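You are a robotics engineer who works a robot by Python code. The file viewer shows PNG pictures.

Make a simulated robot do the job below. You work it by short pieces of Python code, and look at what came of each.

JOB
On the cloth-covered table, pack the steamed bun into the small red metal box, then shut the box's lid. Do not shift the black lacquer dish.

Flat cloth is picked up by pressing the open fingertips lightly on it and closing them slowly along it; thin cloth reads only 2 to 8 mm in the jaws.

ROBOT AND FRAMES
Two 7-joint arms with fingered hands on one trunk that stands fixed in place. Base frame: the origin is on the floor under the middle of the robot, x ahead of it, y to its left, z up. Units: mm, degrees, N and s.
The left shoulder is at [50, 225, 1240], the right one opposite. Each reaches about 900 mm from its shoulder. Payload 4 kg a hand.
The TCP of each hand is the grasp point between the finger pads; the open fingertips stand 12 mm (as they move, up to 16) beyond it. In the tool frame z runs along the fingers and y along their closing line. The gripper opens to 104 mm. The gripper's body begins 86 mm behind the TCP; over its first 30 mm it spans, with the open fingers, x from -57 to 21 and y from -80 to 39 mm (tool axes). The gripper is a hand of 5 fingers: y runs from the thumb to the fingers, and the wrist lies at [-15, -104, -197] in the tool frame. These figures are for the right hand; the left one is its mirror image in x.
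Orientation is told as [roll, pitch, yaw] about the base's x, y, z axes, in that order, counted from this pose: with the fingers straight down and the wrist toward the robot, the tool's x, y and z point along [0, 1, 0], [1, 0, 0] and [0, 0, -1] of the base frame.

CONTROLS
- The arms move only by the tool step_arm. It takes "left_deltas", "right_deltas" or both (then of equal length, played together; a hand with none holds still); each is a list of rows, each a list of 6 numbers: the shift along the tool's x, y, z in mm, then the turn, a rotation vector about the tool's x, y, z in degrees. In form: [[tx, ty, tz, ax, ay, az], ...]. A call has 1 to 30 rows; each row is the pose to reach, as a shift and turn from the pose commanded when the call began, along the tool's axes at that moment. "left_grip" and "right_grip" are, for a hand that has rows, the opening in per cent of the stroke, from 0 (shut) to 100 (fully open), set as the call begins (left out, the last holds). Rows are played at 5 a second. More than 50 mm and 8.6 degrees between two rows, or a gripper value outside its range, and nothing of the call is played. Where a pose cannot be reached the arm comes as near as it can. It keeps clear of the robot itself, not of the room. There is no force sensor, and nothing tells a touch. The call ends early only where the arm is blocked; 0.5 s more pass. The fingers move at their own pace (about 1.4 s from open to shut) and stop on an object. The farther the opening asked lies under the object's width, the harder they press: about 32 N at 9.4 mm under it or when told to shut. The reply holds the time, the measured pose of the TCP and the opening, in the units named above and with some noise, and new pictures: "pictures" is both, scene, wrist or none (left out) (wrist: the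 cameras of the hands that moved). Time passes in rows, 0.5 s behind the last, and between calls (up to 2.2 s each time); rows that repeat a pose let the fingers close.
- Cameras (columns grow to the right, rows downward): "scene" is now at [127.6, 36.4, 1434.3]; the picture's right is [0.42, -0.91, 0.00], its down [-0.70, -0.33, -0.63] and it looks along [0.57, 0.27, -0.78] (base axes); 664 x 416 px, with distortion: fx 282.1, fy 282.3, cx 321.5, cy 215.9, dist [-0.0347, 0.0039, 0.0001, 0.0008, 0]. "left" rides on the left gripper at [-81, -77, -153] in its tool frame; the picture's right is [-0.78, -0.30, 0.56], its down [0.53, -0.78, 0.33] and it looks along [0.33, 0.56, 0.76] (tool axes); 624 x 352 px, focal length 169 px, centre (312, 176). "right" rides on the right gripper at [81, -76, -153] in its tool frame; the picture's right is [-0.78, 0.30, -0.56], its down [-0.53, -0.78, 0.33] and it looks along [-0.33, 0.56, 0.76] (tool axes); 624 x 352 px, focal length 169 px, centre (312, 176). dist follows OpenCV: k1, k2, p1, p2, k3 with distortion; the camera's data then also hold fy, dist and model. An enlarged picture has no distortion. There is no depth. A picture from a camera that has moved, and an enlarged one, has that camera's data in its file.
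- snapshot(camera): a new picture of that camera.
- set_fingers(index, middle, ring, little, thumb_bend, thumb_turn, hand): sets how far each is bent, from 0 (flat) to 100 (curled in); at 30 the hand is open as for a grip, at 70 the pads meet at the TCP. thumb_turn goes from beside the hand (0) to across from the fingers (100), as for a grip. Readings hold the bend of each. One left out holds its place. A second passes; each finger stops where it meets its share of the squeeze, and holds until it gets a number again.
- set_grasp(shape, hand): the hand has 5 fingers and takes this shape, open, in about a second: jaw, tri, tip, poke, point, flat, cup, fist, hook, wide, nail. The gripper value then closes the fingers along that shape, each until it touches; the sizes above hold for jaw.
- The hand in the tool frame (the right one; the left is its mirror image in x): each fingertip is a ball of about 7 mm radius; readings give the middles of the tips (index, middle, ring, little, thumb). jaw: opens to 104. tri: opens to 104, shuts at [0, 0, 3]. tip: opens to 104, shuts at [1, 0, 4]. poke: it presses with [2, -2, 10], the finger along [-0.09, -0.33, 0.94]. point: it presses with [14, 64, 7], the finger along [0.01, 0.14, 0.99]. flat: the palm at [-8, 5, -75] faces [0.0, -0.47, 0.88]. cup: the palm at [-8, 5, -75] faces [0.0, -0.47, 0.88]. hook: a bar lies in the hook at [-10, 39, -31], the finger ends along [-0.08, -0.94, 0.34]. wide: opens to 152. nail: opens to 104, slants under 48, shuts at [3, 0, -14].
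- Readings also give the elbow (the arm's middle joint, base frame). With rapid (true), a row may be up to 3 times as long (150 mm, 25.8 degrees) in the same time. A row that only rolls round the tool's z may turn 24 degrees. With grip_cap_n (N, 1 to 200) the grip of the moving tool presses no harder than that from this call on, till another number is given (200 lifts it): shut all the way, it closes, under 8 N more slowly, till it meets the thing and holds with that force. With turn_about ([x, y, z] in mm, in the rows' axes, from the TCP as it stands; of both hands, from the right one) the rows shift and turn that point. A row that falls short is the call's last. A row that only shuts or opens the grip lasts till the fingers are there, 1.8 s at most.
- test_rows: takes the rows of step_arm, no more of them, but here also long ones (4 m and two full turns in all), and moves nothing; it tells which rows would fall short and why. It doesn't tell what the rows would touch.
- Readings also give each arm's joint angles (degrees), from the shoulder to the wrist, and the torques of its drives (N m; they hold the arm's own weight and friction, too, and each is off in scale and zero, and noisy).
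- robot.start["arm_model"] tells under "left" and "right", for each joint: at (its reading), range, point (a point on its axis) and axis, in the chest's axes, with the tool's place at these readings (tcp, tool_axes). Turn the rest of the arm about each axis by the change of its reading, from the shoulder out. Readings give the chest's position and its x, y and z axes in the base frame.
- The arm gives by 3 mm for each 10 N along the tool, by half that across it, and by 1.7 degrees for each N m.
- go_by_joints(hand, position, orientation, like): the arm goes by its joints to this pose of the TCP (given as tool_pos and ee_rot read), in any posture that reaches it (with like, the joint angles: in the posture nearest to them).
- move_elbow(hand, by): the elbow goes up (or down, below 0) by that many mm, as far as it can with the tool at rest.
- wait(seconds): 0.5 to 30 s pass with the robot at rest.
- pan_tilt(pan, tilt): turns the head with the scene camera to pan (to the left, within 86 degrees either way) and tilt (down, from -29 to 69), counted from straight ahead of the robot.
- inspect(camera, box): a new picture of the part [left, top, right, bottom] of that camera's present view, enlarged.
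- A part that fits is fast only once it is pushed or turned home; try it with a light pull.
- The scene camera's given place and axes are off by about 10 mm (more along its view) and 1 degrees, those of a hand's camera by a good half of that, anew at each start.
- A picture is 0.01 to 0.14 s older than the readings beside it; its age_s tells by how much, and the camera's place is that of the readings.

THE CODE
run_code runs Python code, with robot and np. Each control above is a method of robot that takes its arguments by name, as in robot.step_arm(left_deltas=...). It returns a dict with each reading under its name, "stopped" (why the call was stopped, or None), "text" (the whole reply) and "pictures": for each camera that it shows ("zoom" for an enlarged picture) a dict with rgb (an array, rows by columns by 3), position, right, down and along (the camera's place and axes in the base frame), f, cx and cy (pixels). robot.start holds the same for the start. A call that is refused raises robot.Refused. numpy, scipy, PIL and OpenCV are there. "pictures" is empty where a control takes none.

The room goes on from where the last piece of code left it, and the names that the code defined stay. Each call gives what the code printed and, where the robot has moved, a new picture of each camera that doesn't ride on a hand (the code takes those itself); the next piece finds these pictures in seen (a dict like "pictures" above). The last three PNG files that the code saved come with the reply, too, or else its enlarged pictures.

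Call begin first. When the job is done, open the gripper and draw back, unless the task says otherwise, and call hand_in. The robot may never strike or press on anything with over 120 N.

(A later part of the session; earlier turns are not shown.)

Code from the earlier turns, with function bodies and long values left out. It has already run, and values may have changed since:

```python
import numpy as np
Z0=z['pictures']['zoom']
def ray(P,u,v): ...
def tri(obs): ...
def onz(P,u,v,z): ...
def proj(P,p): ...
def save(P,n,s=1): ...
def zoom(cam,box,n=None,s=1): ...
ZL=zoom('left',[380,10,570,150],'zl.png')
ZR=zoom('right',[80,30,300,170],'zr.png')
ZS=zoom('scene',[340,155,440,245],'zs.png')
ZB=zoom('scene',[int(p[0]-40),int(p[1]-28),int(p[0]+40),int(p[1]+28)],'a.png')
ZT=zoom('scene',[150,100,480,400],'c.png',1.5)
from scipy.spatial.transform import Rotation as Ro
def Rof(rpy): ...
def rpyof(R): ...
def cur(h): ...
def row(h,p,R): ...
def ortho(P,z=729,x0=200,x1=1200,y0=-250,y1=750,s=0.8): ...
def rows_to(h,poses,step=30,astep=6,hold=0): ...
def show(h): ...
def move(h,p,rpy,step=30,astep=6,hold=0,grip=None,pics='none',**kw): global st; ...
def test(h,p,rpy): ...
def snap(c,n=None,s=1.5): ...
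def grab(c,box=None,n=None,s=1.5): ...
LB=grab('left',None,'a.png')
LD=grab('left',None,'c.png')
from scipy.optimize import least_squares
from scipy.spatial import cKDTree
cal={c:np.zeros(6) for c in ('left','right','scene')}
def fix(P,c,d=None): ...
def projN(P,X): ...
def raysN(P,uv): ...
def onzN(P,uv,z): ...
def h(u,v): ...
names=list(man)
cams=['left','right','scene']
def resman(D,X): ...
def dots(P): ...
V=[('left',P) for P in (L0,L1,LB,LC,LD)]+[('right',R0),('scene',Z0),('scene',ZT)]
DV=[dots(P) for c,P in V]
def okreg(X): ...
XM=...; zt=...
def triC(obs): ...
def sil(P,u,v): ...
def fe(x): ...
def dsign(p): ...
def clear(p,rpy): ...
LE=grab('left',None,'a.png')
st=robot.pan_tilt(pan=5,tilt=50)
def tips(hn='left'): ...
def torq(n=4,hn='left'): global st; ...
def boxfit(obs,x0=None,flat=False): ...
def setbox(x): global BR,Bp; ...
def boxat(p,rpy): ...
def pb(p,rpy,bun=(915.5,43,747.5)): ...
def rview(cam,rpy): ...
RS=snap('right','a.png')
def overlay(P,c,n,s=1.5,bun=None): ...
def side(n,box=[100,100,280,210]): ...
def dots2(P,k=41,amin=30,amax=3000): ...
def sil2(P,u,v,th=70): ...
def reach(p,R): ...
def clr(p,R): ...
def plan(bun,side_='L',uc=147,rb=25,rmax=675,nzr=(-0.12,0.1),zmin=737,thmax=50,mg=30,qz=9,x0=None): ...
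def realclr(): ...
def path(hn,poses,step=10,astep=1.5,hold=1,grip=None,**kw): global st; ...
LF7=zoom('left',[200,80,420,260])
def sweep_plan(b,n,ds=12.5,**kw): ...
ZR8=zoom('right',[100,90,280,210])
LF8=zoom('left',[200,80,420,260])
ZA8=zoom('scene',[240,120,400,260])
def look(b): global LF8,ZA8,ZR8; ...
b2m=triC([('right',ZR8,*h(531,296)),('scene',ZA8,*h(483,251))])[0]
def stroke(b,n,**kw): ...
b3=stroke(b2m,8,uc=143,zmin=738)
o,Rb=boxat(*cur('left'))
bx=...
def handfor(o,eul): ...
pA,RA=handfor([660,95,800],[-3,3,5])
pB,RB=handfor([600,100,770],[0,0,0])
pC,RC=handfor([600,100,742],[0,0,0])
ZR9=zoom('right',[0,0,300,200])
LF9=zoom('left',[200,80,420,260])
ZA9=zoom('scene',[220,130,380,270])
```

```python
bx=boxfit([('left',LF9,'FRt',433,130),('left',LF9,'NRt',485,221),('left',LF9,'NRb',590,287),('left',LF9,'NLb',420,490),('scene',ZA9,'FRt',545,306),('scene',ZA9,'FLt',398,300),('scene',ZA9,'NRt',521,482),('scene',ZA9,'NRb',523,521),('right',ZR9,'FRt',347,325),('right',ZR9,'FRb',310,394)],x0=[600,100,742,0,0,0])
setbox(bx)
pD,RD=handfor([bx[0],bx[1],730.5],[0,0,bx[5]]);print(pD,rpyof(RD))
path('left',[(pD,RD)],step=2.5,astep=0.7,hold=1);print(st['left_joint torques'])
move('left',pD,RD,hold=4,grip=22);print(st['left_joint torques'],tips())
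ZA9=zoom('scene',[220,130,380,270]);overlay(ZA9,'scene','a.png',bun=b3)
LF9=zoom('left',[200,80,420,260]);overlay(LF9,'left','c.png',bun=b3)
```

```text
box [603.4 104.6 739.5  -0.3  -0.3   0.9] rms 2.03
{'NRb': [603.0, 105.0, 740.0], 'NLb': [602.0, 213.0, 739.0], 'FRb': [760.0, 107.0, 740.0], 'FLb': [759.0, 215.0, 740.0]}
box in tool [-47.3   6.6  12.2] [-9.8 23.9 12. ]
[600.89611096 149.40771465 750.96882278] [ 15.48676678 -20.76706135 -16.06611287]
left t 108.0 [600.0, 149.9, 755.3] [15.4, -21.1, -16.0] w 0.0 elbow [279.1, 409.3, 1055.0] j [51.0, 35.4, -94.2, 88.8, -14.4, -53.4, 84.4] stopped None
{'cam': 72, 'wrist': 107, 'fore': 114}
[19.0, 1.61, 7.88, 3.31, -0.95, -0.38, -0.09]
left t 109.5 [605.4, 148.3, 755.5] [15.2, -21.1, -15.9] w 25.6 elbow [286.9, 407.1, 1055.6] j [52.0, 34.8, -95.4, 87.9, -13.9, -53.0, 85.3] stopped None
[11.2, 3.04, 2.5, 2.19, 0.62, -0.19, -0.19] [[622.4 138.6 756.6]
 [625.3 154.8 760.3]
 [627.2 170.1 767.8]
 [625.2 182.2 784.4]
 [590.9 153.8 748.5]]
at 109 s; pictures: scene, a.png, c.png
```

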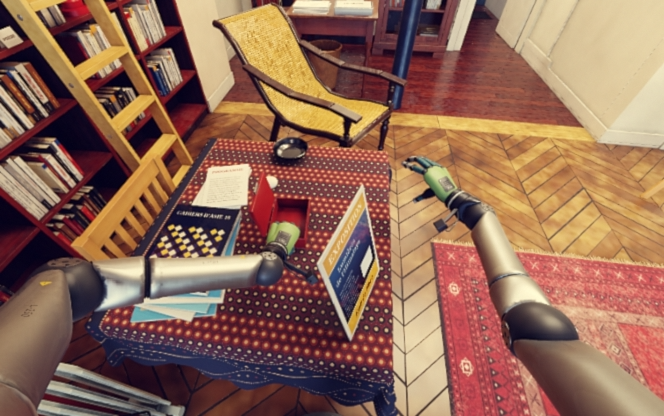

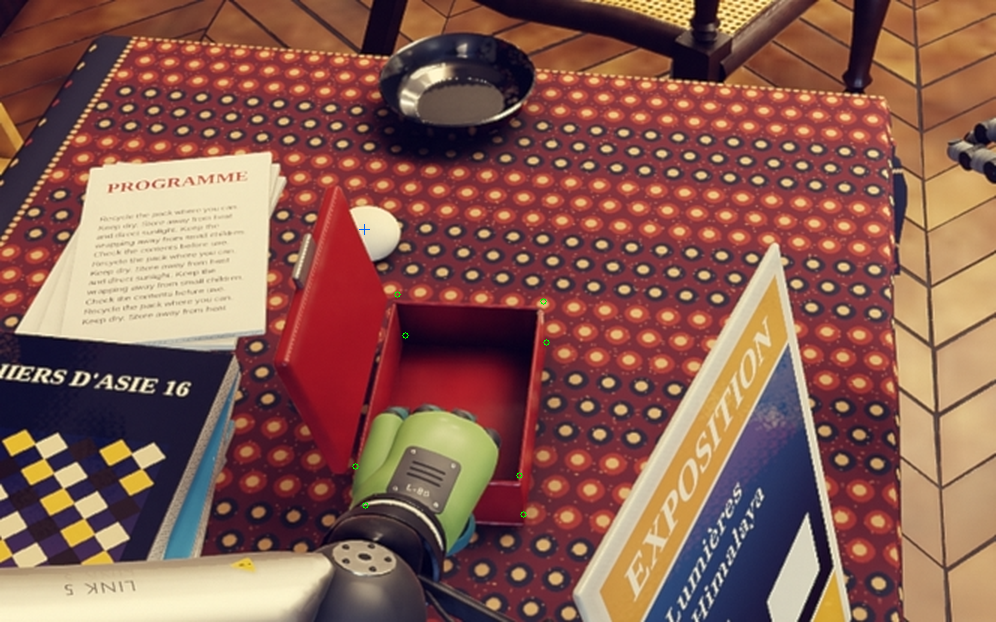

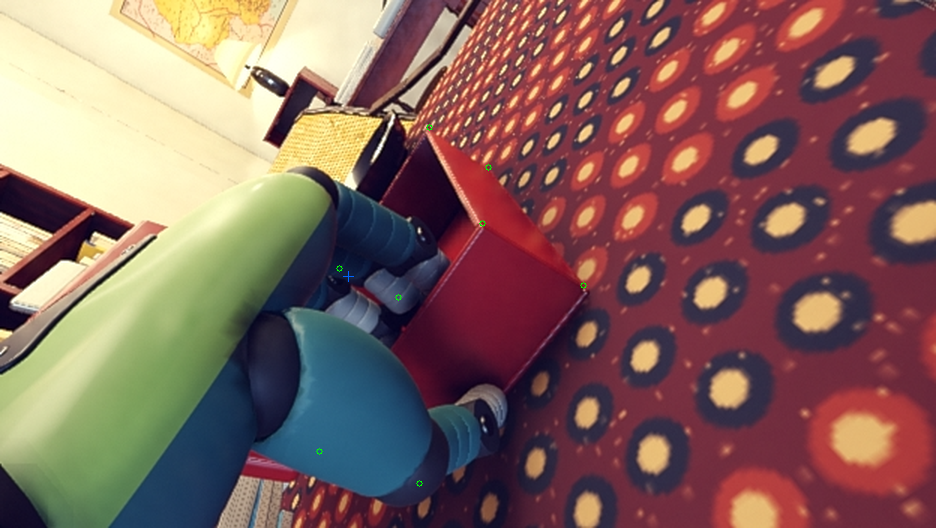

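```python
move('left',[601,149,762],RD,step=3,hold=1);print(st['left_joint torques'],tips())
LG=snap('left');RG=snap('right');SGz=zoom('scene',[200,130,420,330])
def region(X):
    x,y=X[:,0],X[:,1]
    return (x>330)&(x<1020)&(y>-140)&(y<280)&~((x<620)&(y<60))
def lowdots(P,c,k,amin,amax):
    d=dots2(P,k,amin,amax);r=raysN(fix(P,c),d);X=onzN(fix(P,c),d,zt)
    m=(r[:,2]<0)&region(X)&(np.linalg.norm(X-P['position'],axis=1)<420);return d[m]
Wm=np.concatenate([onzN(fix(P,c),d,zt) for (c,P),d in zip(V,DV) if c=='left']);Wm=Wm[region(Wm)];Tm=cKDTree(Wm[:,:2])
extra=[('left',LE,lowdots(LE,'left',21,6,600)),('left',LG,lowdots(LG,'left',25,6,900)),('left',LF7,lowdots(LF7,'left',41,12,2000)),('left',LF8,lowdots(LF8,'left',41,12,2000)),('right',RS,lowdots(RS,'right',21,6,600)),('right',RG,lowdots(RG,'right',21,6,600))]
for c,P,d in extra:
    X=onzN(fix(P,c),d,zt);dd,k=Tm.query(X[:,:2]);print(c,len(d),np.median(dd).round(1),np.median(X-Wm[k],0).round(1))
V2=V+[(c,P) for c,P,d in extra]+[('scene',SGz)];DV2=DV+[d for c,P,d in extra]+[dots(SGz)]
def BA(zprior=None):
    global cal,zt,XM
    pe=np.zeros((len(V2),6))
    for it in range(3):
        W=[onzN(fix(P,c,cal[c]+pe[i]),d,zt) for i,((c,P),d) in enumerate(zip(V2,DV2))];pairs=[]
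        for i in range(len(V2)):
            for j in range(i+1,len(V2)):
                a=np.nonzero(okreg(W[i]))[0];dd,k=cKDTree(W[j]).query(W[i][a]);m=dd<(9,5,3.5)[it]
                if m.sum()>8: pairs.append((i,j,a[m][:60],k[m][:60]))
        n0=19+6*len(V2)
        def f2(x):
            D={c:x[6*i:6*i+6] for i,c in enumerate(cams)};z=x[18];E=x[19:n0].reshape(-1,6)
            Wn=[onzN(fix(P,c,D[c]+E[i]),d,z)[:,:2] for i,((c,P),d) in enumerate(zip(V2,DV2))]
            r=[((Wn[i][a]-Wn[j][k])/3).ravel() for i,j,a,k in pairs]
            return np.r_[np.concatenate(r),(E/[.6,.6,.6,.15,.15,.15]).ravel(),np.array(resman(D,x[n0:].reshape(-1,3)))*0.7,0 if zprior is None else (z-zprior)/0.3]
        s=least_squares(f2,np.r_[np.concatenate([cal[c] for c in cams]),zt,pe.ravel(),XM.ravel()],loss='soft_l1',max_nfev=12)
        for i,c in enumerate(cams): cal[c]=s.x[6*i:6*i+6]
        zt=s.x[18];pe=s.x[19:n0].reshape(-1,6);XM=s.x[n0:].reshape(-1,3)
        print(it,sum(len(p[2]) for p in pairs),zt.round(1),s.cost.round(1))
    for c in cams:print(c,cal[c].round(2))
    for n,x in zip(names,XM):print(n,x.round(1))
cal_old={c:v.copy() for c,v in cal.items()}
BA()
```

```text
left t 110.8 [599.1, 149.4, 760.8] [15.6, -20.8, -16.0] w 25.2 elbow [280.4, 412.3, 1057.1] j [52.3, 35.6, -95.4, 89.8, -12.9, -54.2, 84.1] stopped None
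[12.92, 2.84, 3.33, 2.64, 0.35, 0.11, -0.09] [[616.8 138.8 762.1]
 [619.  155.9 765.5]
 [620.9 171.1 773.2]
 [618.9 183.  789.9]
 [577.1 157.4 747.9]]
left 117 1.1 [0.5 0.9 0. ]
left 121 5.1 [3.  2.7 0. ]
left 58 2.7 [-2.3  1.1  0. ]
left 100 2.1 [-1.6 -0.2  0. ]
right 88 1.2 [0.8 0.3 0. ]
right 89 3.0 [1.7 1.6 0. ]
0 4835 739.0 305.4
1 4864 738.5 157.4
2 4827 738.4 114.0
left [ 0.    2.79  4.2  -0.34 -0.03  0.16]
right [-5.58 -3.95 -9.98  0.12 -0.05  0.12]
scene [-4.12  2.12  0.7   0.63 -0.05  0.3 ]
bun [909.6  41.2 753.8]
FRt [792.   54.  783.7]
NRt [636.7  61.  782.3]
NLt [642.  170.5 783.5]
NLb [641.3 169.7 738.4]
NRb [636.6  61.1 734.5]
FLt [797.6 160.9 785.1]
at 111 s; pictures: scene, 173_zoom.png
```

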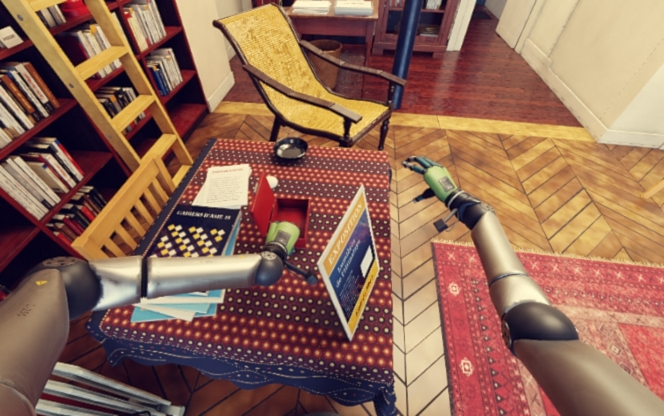

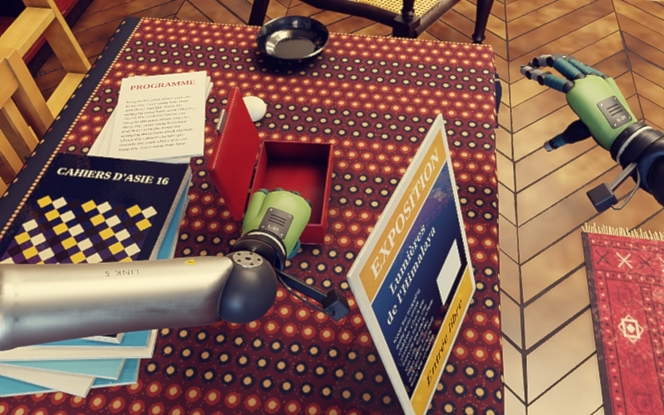

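```python
BA(739.7)
move('left',[601,150,770],[6,-20,-6],step=3,astep=2,hold=1);print(st['left_joint torques'],tips())
print('sign far top',triC([('right',ZR,303,301),('scene',ZS,626,210),('scene',ZB,549,304)]))
print('sign',onz(fix(ZT,'scene'),506/1.5,400/1.5,1024),onz(fix(ZT,'scene'),575/1.5,562/1.5,740),onz(fix(ZT,'scene'),631/1.5,408/1.5,740))
print('dish',triC([('left',ZL,80,88),('right',ZR,452,70),('scene',Z0,305,82)]))
print('bun',triC([('right',ZR8,*h(366,190)),('right',ZR9,*h(388,325)),('scene',ZA9,*h(368,232))]))
print('papers',[onz(fix(ZA9,'scene'),*h(u,v),z) for u,v,z in ((266,331,755),(272,152,755),(286,178,742),(265,345,742))],'mag',[onz(fix(ZA9,'scene'),*h(u,v),z) for u,v,z in ((238,352,790),(236,424,742))])
print('paper corner',triC([('scene',ZA9,*h(272,152)),('left',LB,*h(505,226)),('left',LD,*h(547,146))]),'mag corner',triC([('scene',ZA9,*h(236,351)),('left',LB,*h(559,313)),('left',LD,*h(566,222))]))
LF9=zoom('left',[200,80,420,260],'c.png',1.5)
ZA9=zoom('scene',[220,130,380,270],'a.png',1.5)
```

```text
0 4902 739.6 287.3
1 4864 739.6 159.1
2 4828 739.6 114.8
left [-0.61  2.13  3.5  -0.35 -0.01  0.17]
right [ -4.82  -4.58 -10.25   0.1   -0.07   0.12]
scene [-3.89  1.    0.05  0.6  -0.05  0.31]
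bun [909.5  41.1 754.9]
FRt [792.   53.8 784.8]
NRt [636.8  60.8 783.4]
NLt [642.2 170.3 784.5]
NLb [641.4 169.6 739.4]
NRb [636.8  60.8 735.4]
FLt [797.7 160.7 786.1]
left t 113.0 [598.4, 150.0, 763.5] [6.3, -19.6, -6.6] w 23.5 elbow [274.6, 419.4, 1054.3] j [50.8, 36.7, -91.4, 90.7, -8.6, -53.8, 88.8] stopped None
[18.78, 2.71, 7.94, 3.7, -0.66, -0.2, -0.03] [[617.2 141.6 765.3]
 [617.6 159.1 766.1]
 [618.2 175.5 771.4]
 [615.6 189.4 786.4]
 [581.2 151.4 754. ]]
sign far top (array([ 575.7,  -35.8, 1028.4]), [0.9, 0.4, 0.5])
sign [ 380.2   39.1 1024. ] [349.4 -37.4 740. ] [ 544.5 -111.5  740. ]
dish (array([1033.2,  210.4,  778.2]), [1.8, 0.3, 1.5])
bun (array([860.2, 257.8, 755.1]), [0.4, 0.1, 0.4])
papers [array([747.4, 311.9, 755. ]), array([953.7, 360.3, 755. ]), array([936.1, 346.2, 742. ]), array([744.9, 314.7, 742. ])] mag [array([694.7, 310.8, 790. ]), array([668.3, 315.9, 742. ])]
paper corner (array([958.5, 363.3, 749. ]), [1.6, 1.4, 0.3]) mag corner (array([695.4, 315.6, 786.7]), [3.1, 1.1, 2.0])
at 113 s; pictures: scene, c.png, a.png
```

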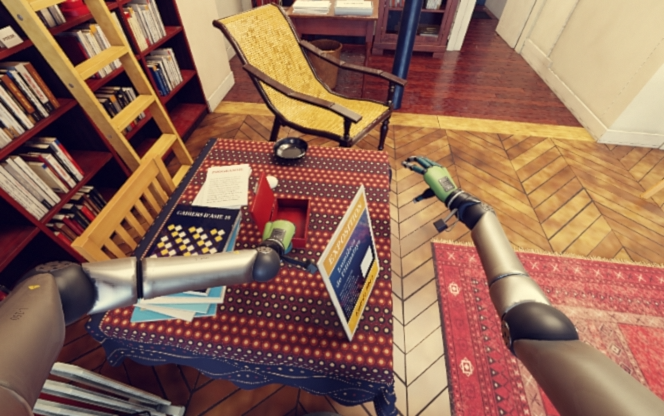

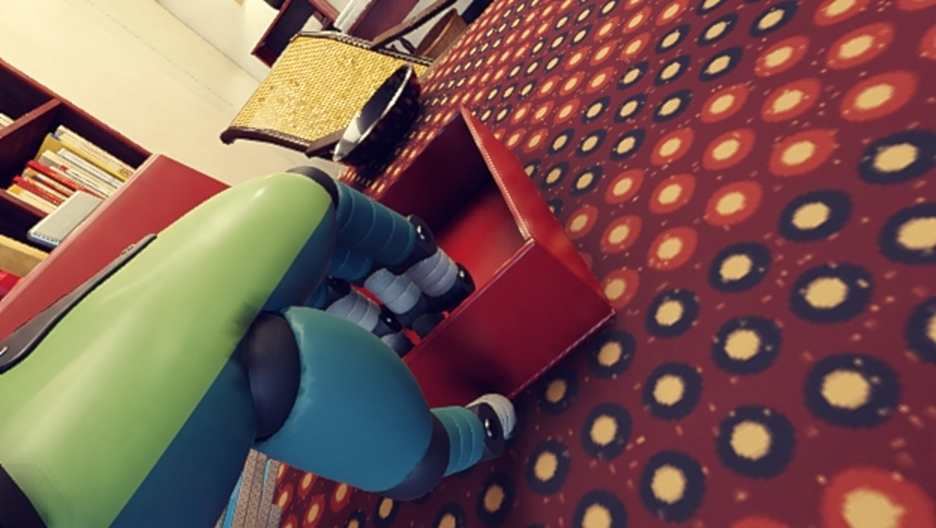

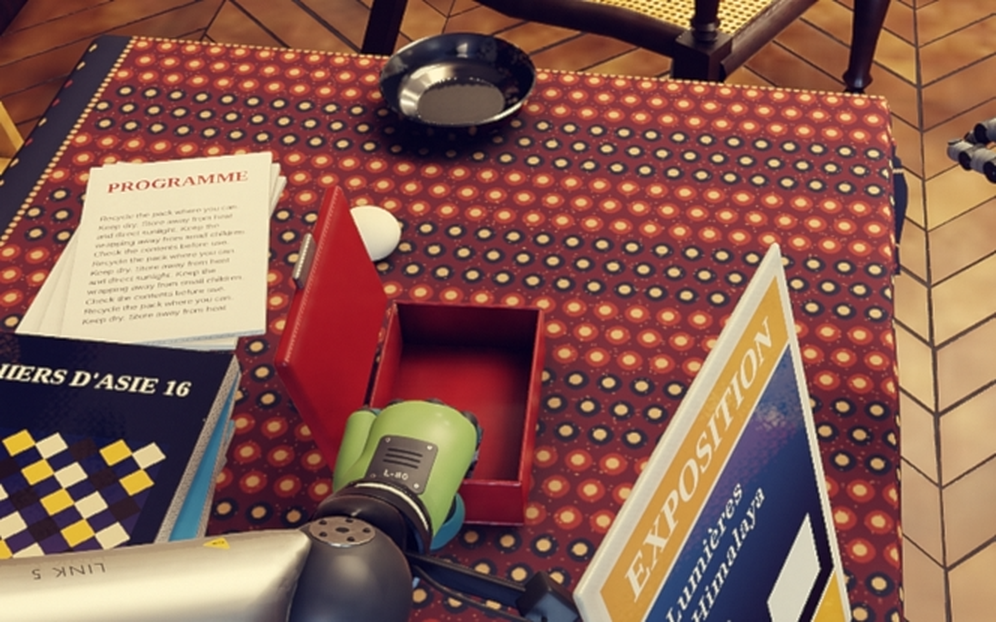

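```python
ZTAB=739.7;SG=np.array([[349,-37,740],[545,-111,740],[576,-36,1028],[380,39,1026]],float)
BL,BW,BH=156.,108.,45.
BP={'NRt':[0,0,BH],'NLt':[0,BW,BH],'FRt':[BL,0,BH],'FLt':[BL,BW,BH],'NRb':[0,0,0],'NLb':[0,BW,0],'FRb':[BL,0,0],'FLb':[BL,BW,0]}
bx=boxfit([('left',LF9,'FRt',462,109),('left',LF9,'NRt',533,239),('left',LF9,'NRb',615,312),('scene',ZA9,'FRt',543,309),('scene',ZA9,'FLt',395,302),('scene',ZA9,'NRt',521,484),('scene',ZA9,'NRb',523,524)],x0=[600,100,742,0,0,0])
g=[bx[0]+0.5,bx[1]+47,760]
move('left',g,[-1,-20,-7],step=3,astep=2,hold=1);print(tips(),st['left_joint torques'])
move('left',g,[-1,-20,-7],hold=5,grip=0);print(st['left_fingertips'],st['left_bend'])
move('left',[g[0],g[1],795],[0,-23,-8],step=4,astep=1,hold=1);print(st['left_fingertips'],st['left_bend'],st['left_joint torques'])
LF9=zoom('left',[200,80,420,260],'c.png',1.5)
ZA9=zoom('scene',[220,130,380,270],'a.png',1.5)
ZR9=zoom('right',[0,0,300,200],'b.png',1.5)
```

```text
box [598.8 102.  742.5   0.7   0.6   1.4] rms 0.79
{'NRb': [599.0, 102.0, 742.0], 'NLb': [596.0, 210.0, 744.0], 'FRb': [755.0, 106.0, 741.0], 'FLb': [752.0, 214.0, 742.0]}
left t 114.5 [599.1, 149.7, 760.9] [-1.0, -19.9, -6.8] w 23.5 elbow [262.6, 429.8, 1054.2] j [49.1, 39.2, -89.4, 89.9, -10.2, -44.4, 93.0] stopped None
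[[617.5 140.7 763.6]
 [618.8 158.1 762.3]
 [620.1 175.  765.6]
 [618.4 190.7 778.8]
 [581.9 150.8 751.4]] [18.99, 3.51, 8.07, 3.79, -0.49, -0.12, -0.11]
left t 116.2 [600.4, 149.9, 760.7] [-1.0, -19.8, -7.1] w 0.1 elbow [266.1, 428.3, 1057.9] j [49.3, 39.1, -89.5, 89.6, -9.8, -44.2, 92.6] stopped None
[[-7.4, 7.7, 4.2], [6.7, 4.2, 4.4], [27.1, 3.6, 1.0], [42.3, 3.8, -11.6], [-2.5, -5.5, 2.4]] [70.0, 71.0, 71.0, 71.0, 71.0, 100.0]
left t 118.7 [596.6, 148.0, 793.6] [-0.4, -22.8, -7.8] w 0.1 elbow [261.1, 444.6, 1067.1] j [50.4, 41.6, -89.0, 95.5, -11.3, -47.2, 92.2] stopped None
[[-4.4, 8.5, 4.5], [9.2, 2.9, 4.0], [27.7, -0.5, 0.0], [42.2, 1.7, -12.9], [-2.7, -5.4, 2.2]] [70.0, 71.0, 72.0, 72.0, 71.0, 100.0] [23.87, 3.07, 11.84, 4.86, -1.54, -0.18, -0.2]
at 119 s; pictures: scene, c.png, a.png, b.png
```

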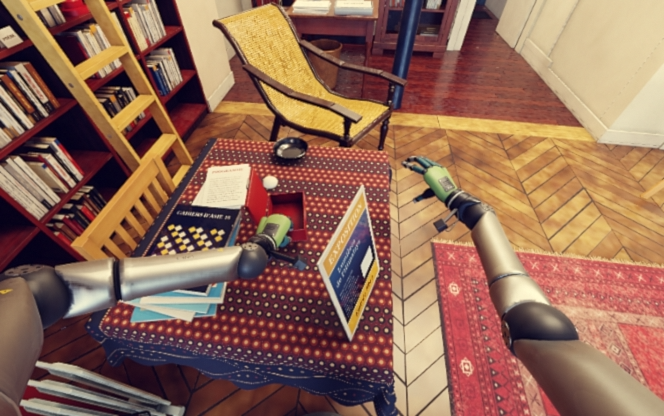

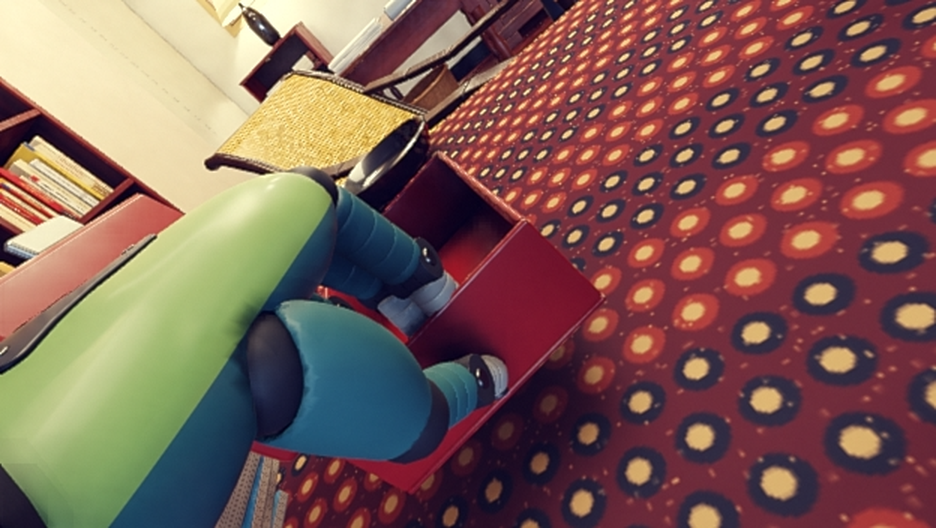

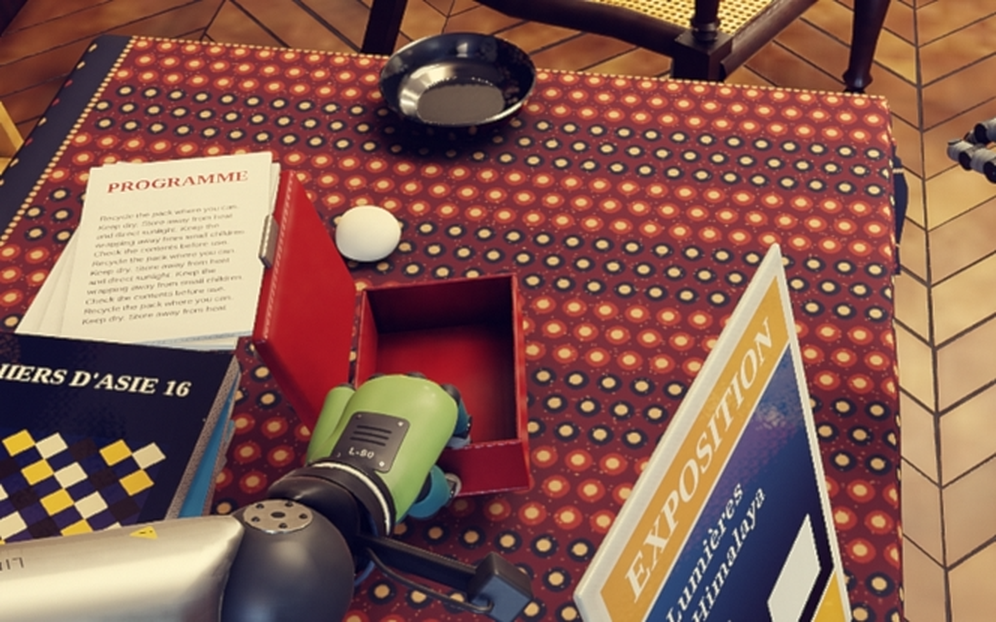

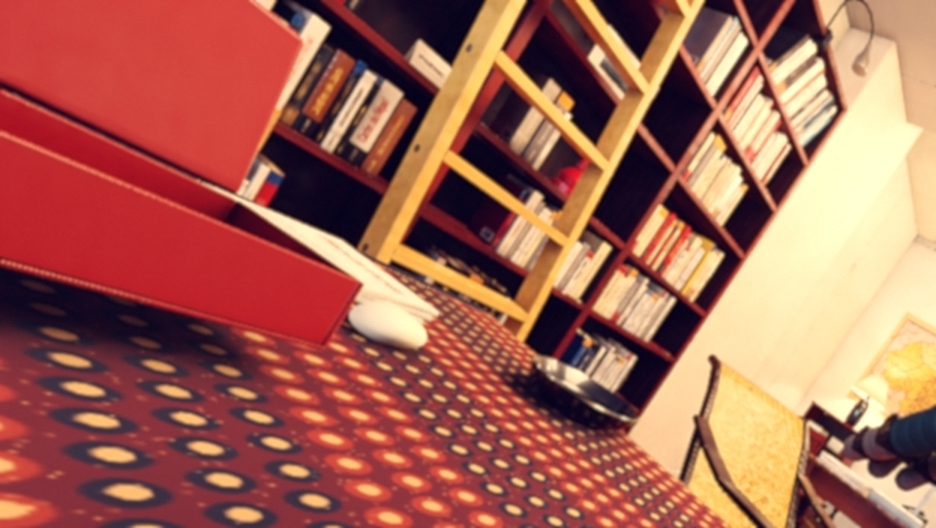

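```python
bx=boxfit([('left',LF9,'FRt',439,151),('left',LF9,'NRt',526,220),('left',LF9,'NRb',605,298),('left',LF9,'NLb',409,495),('scene',ZA9,'FRt',516,272),('scene',ZA9,'FLt',360,290),('scene',ZA9,'NRt',522,441),('scene',ZA9,'NRb',532,488),('right',ZR9,'FRt',362,283),('right',ZR9,'FRb',326,345)],x0=[600,100,772,0,0,10])
setbox(bx)
o,Rb=boxat(*cur('left'));print('tips in box',((tips()-o)@Rb).round(1))
bun=np.array([860,258,756.])
def hoe(edge,head,al,w=50,roll=0):
    Rb=Ro.from_euler('xyz',[roll,al,head],degrees=True).as_matrix();o=np.array(edge,float)-Rb@[BL,w,0];R=Rb@BR.T
    return o-R@Bp,R
for al in (25,30,33):
  for head in (5,12):
    d=np.array([np.cos(np.radians(head)),np.sin(np.radians(head)),0])
    for s_,z in ((40,756),(35,760)):
        e=bun+s_*d;e[2]=z;p,R=hoe(e,head,al);print(al,head,s_,z,p.round(),rpyof(R).round(1),round(reach(p,R)))
```

```text
box [606.   95.4 777.   -3.8   1.9   9. ] rms 1.45
{'NRb': [606.0, 95.0, 777.0], 'NLb': [589.0, 202.0, 770.0], 'FRb': [760.0, 120.0, 772.0], 'FLb': [743.0, 226.0, 765.0]}
box in tool [-50.7   8.8  22. ] [ 3.6 23.6 18.5]
tips in box [[ 6.3 45.2 19. ]
 [ 5.2 59.9 18.2]
 [ 6.  78.8 21.7]
 [ 7.  92.6 35.4]
 [-6.3 51.1 15.7]]
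25 5 40 756 [766. 252. 841.] [ -3.6   0.4 -12.1] 658
25 5 35 760 [761. 252. 845.] [ -3.6   0.4 -12.1] 652
25 12 40 756 [767. 241. 841.] [-3.6  0.4 -5.1] 652
25 12 35 760 [762. 239. 845.] [-3.6  0.4 -5.1] 646
30 5 40 756 [774. 253. 852.] [ -5.1   5.1 -12.1] 676
30 5 35 760 [769. 252. 856.] [ -5.1   5.1 -12.1] 671
30 12 40 756 [775. 242. 852.] [-5.1  5.1 -5.1] 670
30 12 35 760 [770. 241. 856.] [-5.1  5.1 -5.1] 665
33 5 40 756 [779. 253. 859.] [ -5.9   8.  -12.2] 689
33 5 35 760 [774. 253. 863.] [ -5.9   8.  -12.2] 683
33 12 40 756 [780. 243. 859.] [-5.9  8.  -5.2] 683
33 12 35 760 [775. 242. 863.] [-5.9  8.  -5.2] 677
at 119 s; pictures: none, as the robot has not moved
```

```python
head=12;d=np.array([np.cos(np.radians(head)),np.sin(np.radians(head)),0])
def E(s_,z): e=bun+s_*d;e[2]=z;return e
P1_=hoe(E(-70,795),head,8,54);P2_=hoe(E(0,800),head,22,54);P3_=hoe(E(42,792),head,30,54)
for p,R in (P1_,P2_,P3_):print(p.round(),rpyof(R).round(1),round(reach(p,R)))
path('left',[P1_,P2_,P3_],step=12,astep=2,hold=1)
ZR9=zoom('right',[40,60,240,190]);overlay(ZR9,'right','b.png',bun=bun)
LF9=zoom('left',[200,80,420,260]);overlay(LF9,'left','c.png',bun=bun)
ZA9=zoom('scene',[220,110,380,250]);overlay(ZA9,'scene','a.png',bun=bun)
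```

```text
[642. 210. 837.] [  1.5 -15.9  -5.8] 502
[725. 227. 878.] [-2.7 -2.5 -5.1] 591
[778. 239. 888.] [-5.1  5.1 -5.1] 664
left t 124.3 [777.1, 239.4, 891.4] [-4.8, 4.6, -5.0] w 0.1 elbow [374.7, 334.3, 1164.6] j [77.6, 21.4, -91.1, 34.6, 86.9, -44.7, 10.9] stopped None
{'cam': 224, 'wrist': 289, 'fore': 270}
at 124 s; pictures: scene, b.png, c.png, a.png
```

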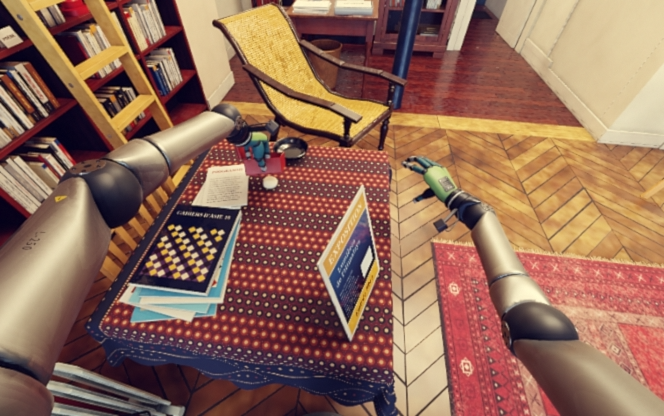

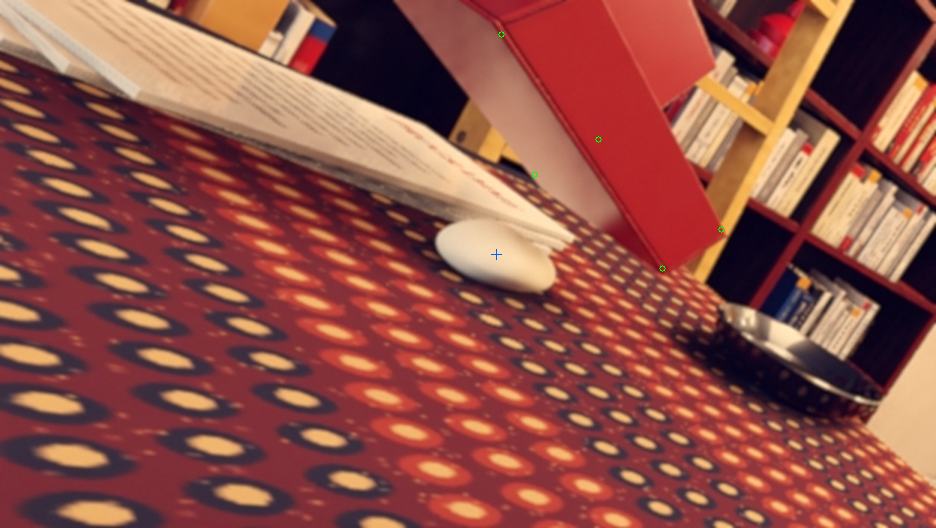

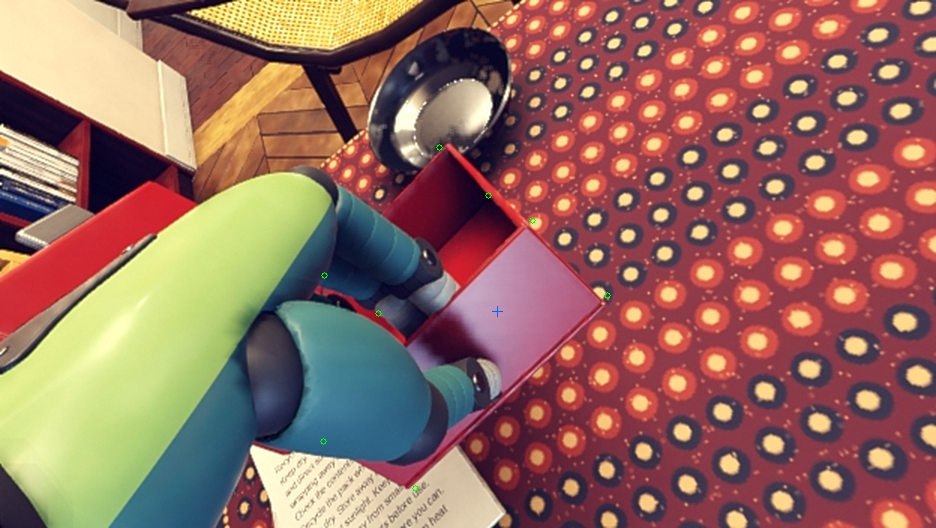

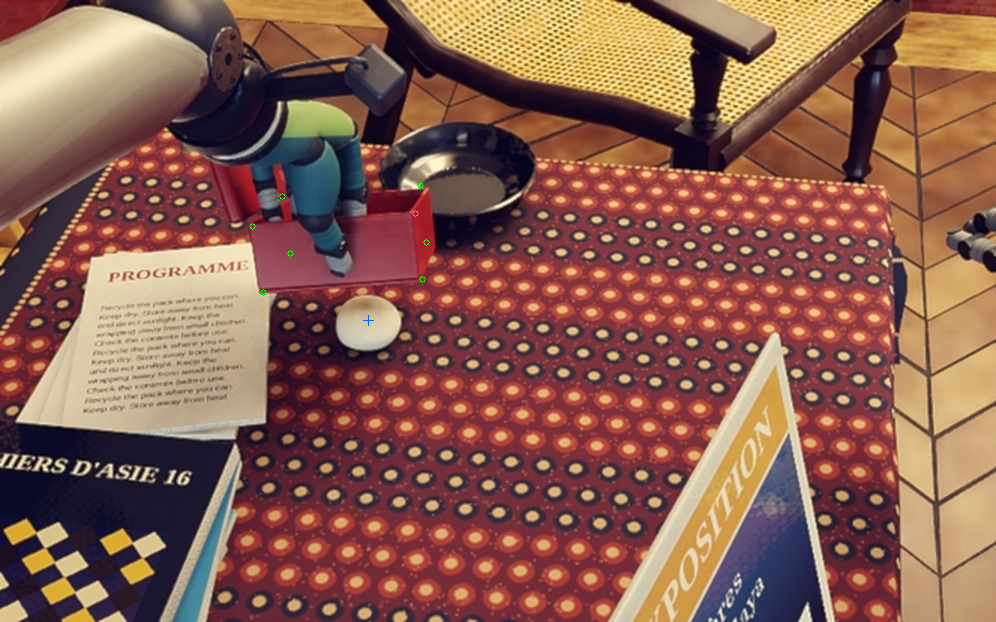

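```python
o,Rb=boxat(*cur('left'))
bx=boxfit([('left',LF9,'FRt',450,143),('left',LF9,'NRt',525,224),('left',LF9,'NRb',604,299),('left',LF9,'NLb',407,488),('scene',ZA9,'FRt',429,190),('scene',ZA9,'NRt',412,215),('scene',ZA9,'NRb',419,281),('scene',ZA9,'NLb',258,290),('scene',ZA9,'NLt',249,225),('right',ZR9,'FRt',725,234),('right',ZR9,'FRb',665,273),('right',ZR9,'NRb',499,26)],x0=np.r_[o,0,30,12])
setbox(bx)
Q=[hoe(E(s_,z),head,30,54) for s_,z in ((42,775),(42,758),(32,752),(5,751))]
for p,R in Q:print(p.round(),rpyof(R).round(1),round(reach(p,R)))
path('left',Q[:2],step=4,astep=1,hold=1);print(st['left_joint torques'])
ZR9=zoom('right',[40,60,240,190]);overlay(ZR9,'right','c.png',bun=bun)
path('left',Q[2:],step=2.5,astep=1,hold=1);print(st['left_joint torques'])
ZR9=zoom('right',[40,60,240,190]);overlay(ZR9,'right','b.png',bun=bun)
ZA9=zoom('scene',[220,110,380,250]);overlay(ZA9,'scene','a.png',bun=bun)
```

```text
box [778.1 188.7 875.6  -1.9  30.8   8.6] rms 0.85
{'NRb': [778.0, 189.0, 876.0], 'NLb': [760.0, 295.0, 873.0], 'FRb': [911.0, 209.0, 796.0], 'FLb': [893.0, 315.0, 793.0]}
box in tool [-49.    6.7  19.4] [ 2.1 25.1 15.3]
[777. 236. 870.] [-3.   4.2 -2.5] 661
[777. 236. 853.] [-3.   4.2 -2.5] 666
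[767. 234. 847.] [-3.   4.2 -2.5] 658
[741. 228. 846.] [-3.   4.2 -2.5] 633
left t 126.9 [778.5, 234.6, 852.1] [-3.1, 4.6, -2.7] w 0.1 elbow [375.1, 312.9, 1148.6] j [74.4, 18.0, -91.7, 30.0, 83.8, -41.5, 13.3] stopped None
{'cam': 214, 'wrist': 270, 'fore': 245}
[36.06, 0.8, 6.57, 0.15, -0.28, 2.7, -0.16]
left t 130.4 [741.8, 230.4, 845.9] [-2.9, 4.0, -2.3] w 0.1 elbow [362.6, 368.0, 1162.3] j [76.6, 27.2, -100.0, 50.7, 75.5, -39.2, 32.4] stopped None
{'cam': 191, 'wrist': 251, 'fore': 258}
[33.86, 1.14, 9.35, -0.61, -0.35, 1.94, -0.21]
at 130 s; pictures: scene, c.png, b.png, a.png
```

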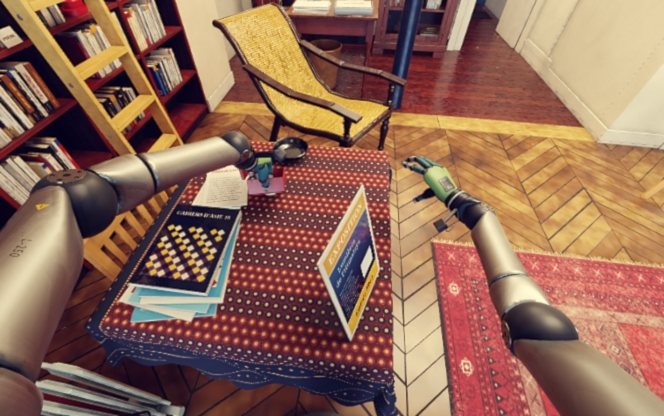

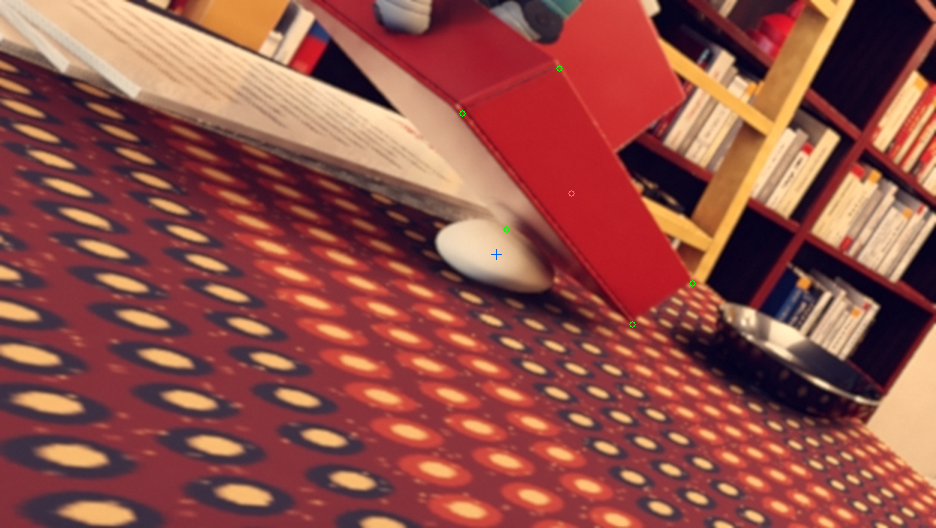

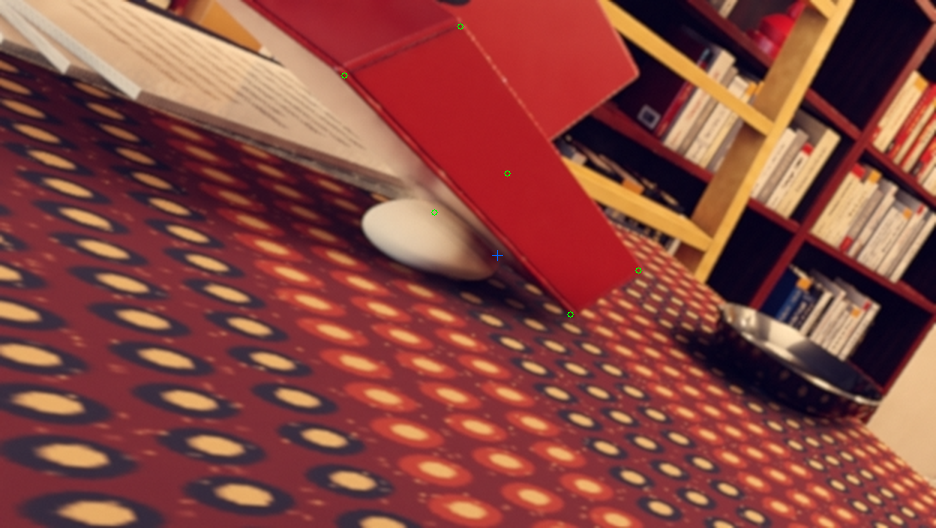

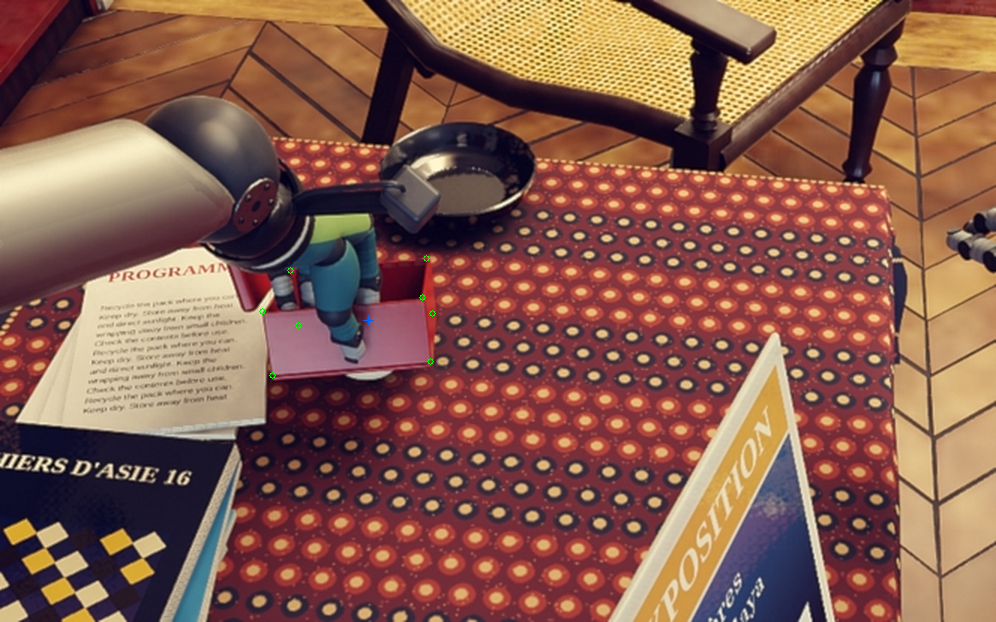

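```python
Q=[hoe(E(-25,751),head,34,54),hoe(E(-105,751),head,34,54)]
path('left',Q,step=4.5,astep=1,hold=1);print(st['left_joint torques'],st['left_fingertips'])
be=bun-145*d
ZR9=zoom('right',[0,30,220,170]);overlay(ZR9,'right','b.png',bun=be)
ZA9=zoom('scene',[200,140,360,280]);overlay(ZA9,'scene','a.png',bun=be)
LF9=zoom('left',[200,80,420,260]);overlay(LF9,'left','c.png',bun=be)
```

```text
left t 135.9 [639.5, 205.7, 856.1] [-4.2, 8.3, -2.3] w 0.1 elbow [326.2, 431.7, 1185.9] j [79.7, 39.6, -103.7, 80.7, 63.3, -46.1, 54.3] stopped None
{'cam': 137, 'wrist': 203, 'fore': 210}
[28.98, 1.29, 12.15, 0.13, -0.59, 1.54, -0.19] [[-4.4, 8.5, 4.5], [8.6, 3.5, 5.2], [27.5, 0.7, -0.4], [43.0, 3.0, -11.5], [-0.2, -5.6, 1.7]]
at 136 s; pictures: scene, b.png, a.png, c.png
```

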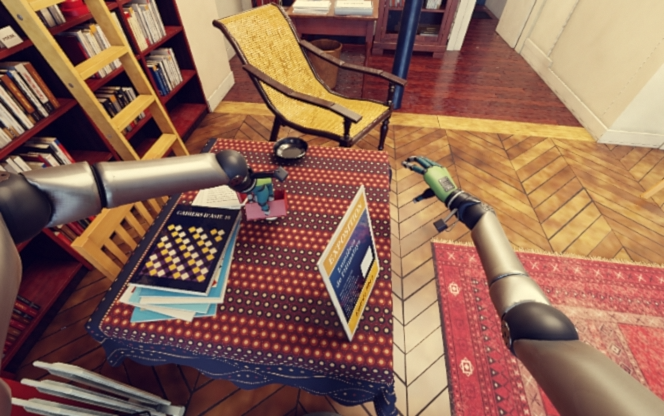

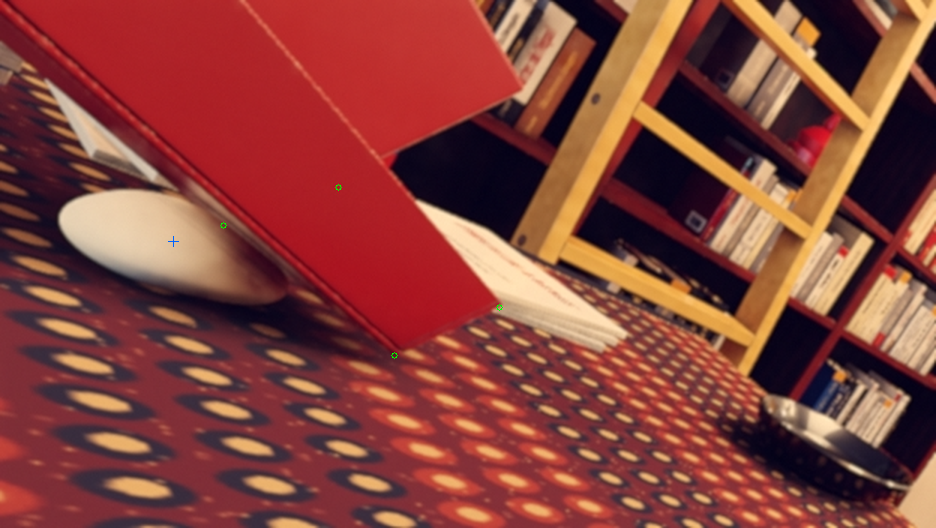

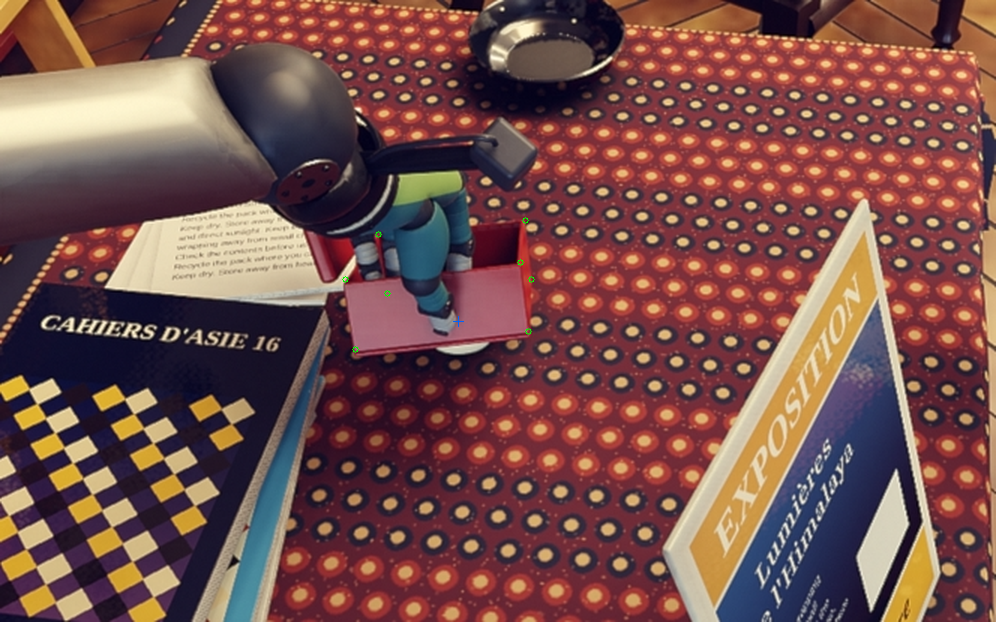

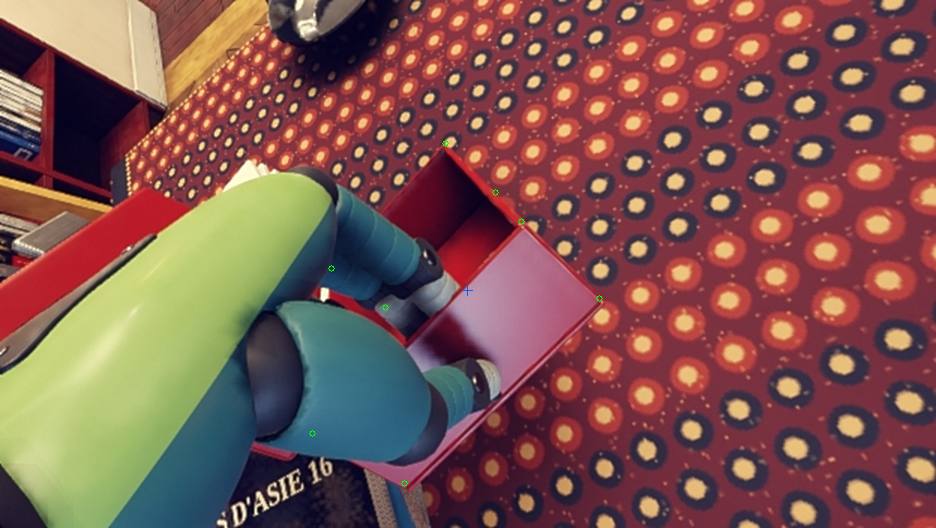

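```python
Q1=hoe([700,226,751],5,34,54);Q2=hoe([600,217,751],5,34,54)
for p,R in (Q1,Q2):print(p.round(),rpyof(R).round(1),clr(p,R).round())
test('left',*Q2)
path('left',[Q1],step=5,astep=1,hold=0)
path('left',[Q2],step=5,astep=1,hold=1);print(st['left_joint torques'],st['left_fingertips'])
Q3=hoe([615,218,765],5,34,54);Q4=hoe([700,200,800],3,15,54)
path('left',[Q3],step=4,astep=1,hold=0)
path('left',[Q4],step=10,astep=2,hold=1)
be=np.array([560,213,756.])
ZA9=zoom('scene',[200,160,360,300]);overlay(ZA9,'scene','a.png',bun=be)
LF9=zoom('left',[200,80,420,260]);overlay(LF9,'left','c.png',bun=be)
```

```text
[580. 211. 855.] [-4.   8.1 -9.6] [125. 196. 177. 173.]
[480. 202. 855.] [-4.   8.1 -9.6] [ 81. 158. 164. 131.]
every row is in reach
left fingertips at the last pose, as now bent (base frame): [[486.0, 196.0, 849.0], [484.0, 211.0, 849.0], [485.0, 229.0, 852.0], [491.0, 245.0, 862.0], [473.0, 204.0, 853.0]]
left t 138.6 [580.4, 210.6, 853.5] [-4.1, 8.0, -9.8] w 0.1 elbow [296.1, 467.9, 1190.8] j [80.0, 47.4, -105.8, 93.9, 58.7, -44.5, 53.9] stopped None
{'cam': 125, 'wrist': 196, 'fore': 203}
left t 143.5 [479.9, 203.5, 856.3] [-3.9, 8.3, -9.7] w 0.1 elbow [251.6, 507.8, 1188.6] j [77.2, 56.7, -106.1, 114.7, 44.7, -51.4, 67.9] stopped None
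{'cam': 82, 'wrist': 159, 'fore': 166}
[22.1, 1.43, 11.57, 2.53, -0.76, 1.04, -0.16] [[-6.0, 8.1, 4.6], [6.2, 3.9, 4.0], [26.5, 2.7, -0.4], [42.5, 3.3, -12.1], [-0.2, -5.6, 1.7]]
left t 145.0 [495.0, 202.9, 868.2] [-4.1, 8.1, -9.8] w 0.1 elbow [259.0, 502.4, 1195.3] j [79.8, 55.6, -106.5, 112.9, 48.2, -51.1, 66.1] stopped None
{'cam': 88, 'wrist': 164, 'fore': 171}
left t 147.8 [552.0, 188.4, 858.6] [0.9, -10.5, -11.6] w 0.1 elbow [267.8, 492.3, 1159.3] j [70.4, 52.6, -102.0, 110.3, 16.7, -48.6, 79.6] stopped None
{'cam': 79, 'wrist': 141, 'fore': 148}
at 148 s; pictures: scene, a.png, c.png
```

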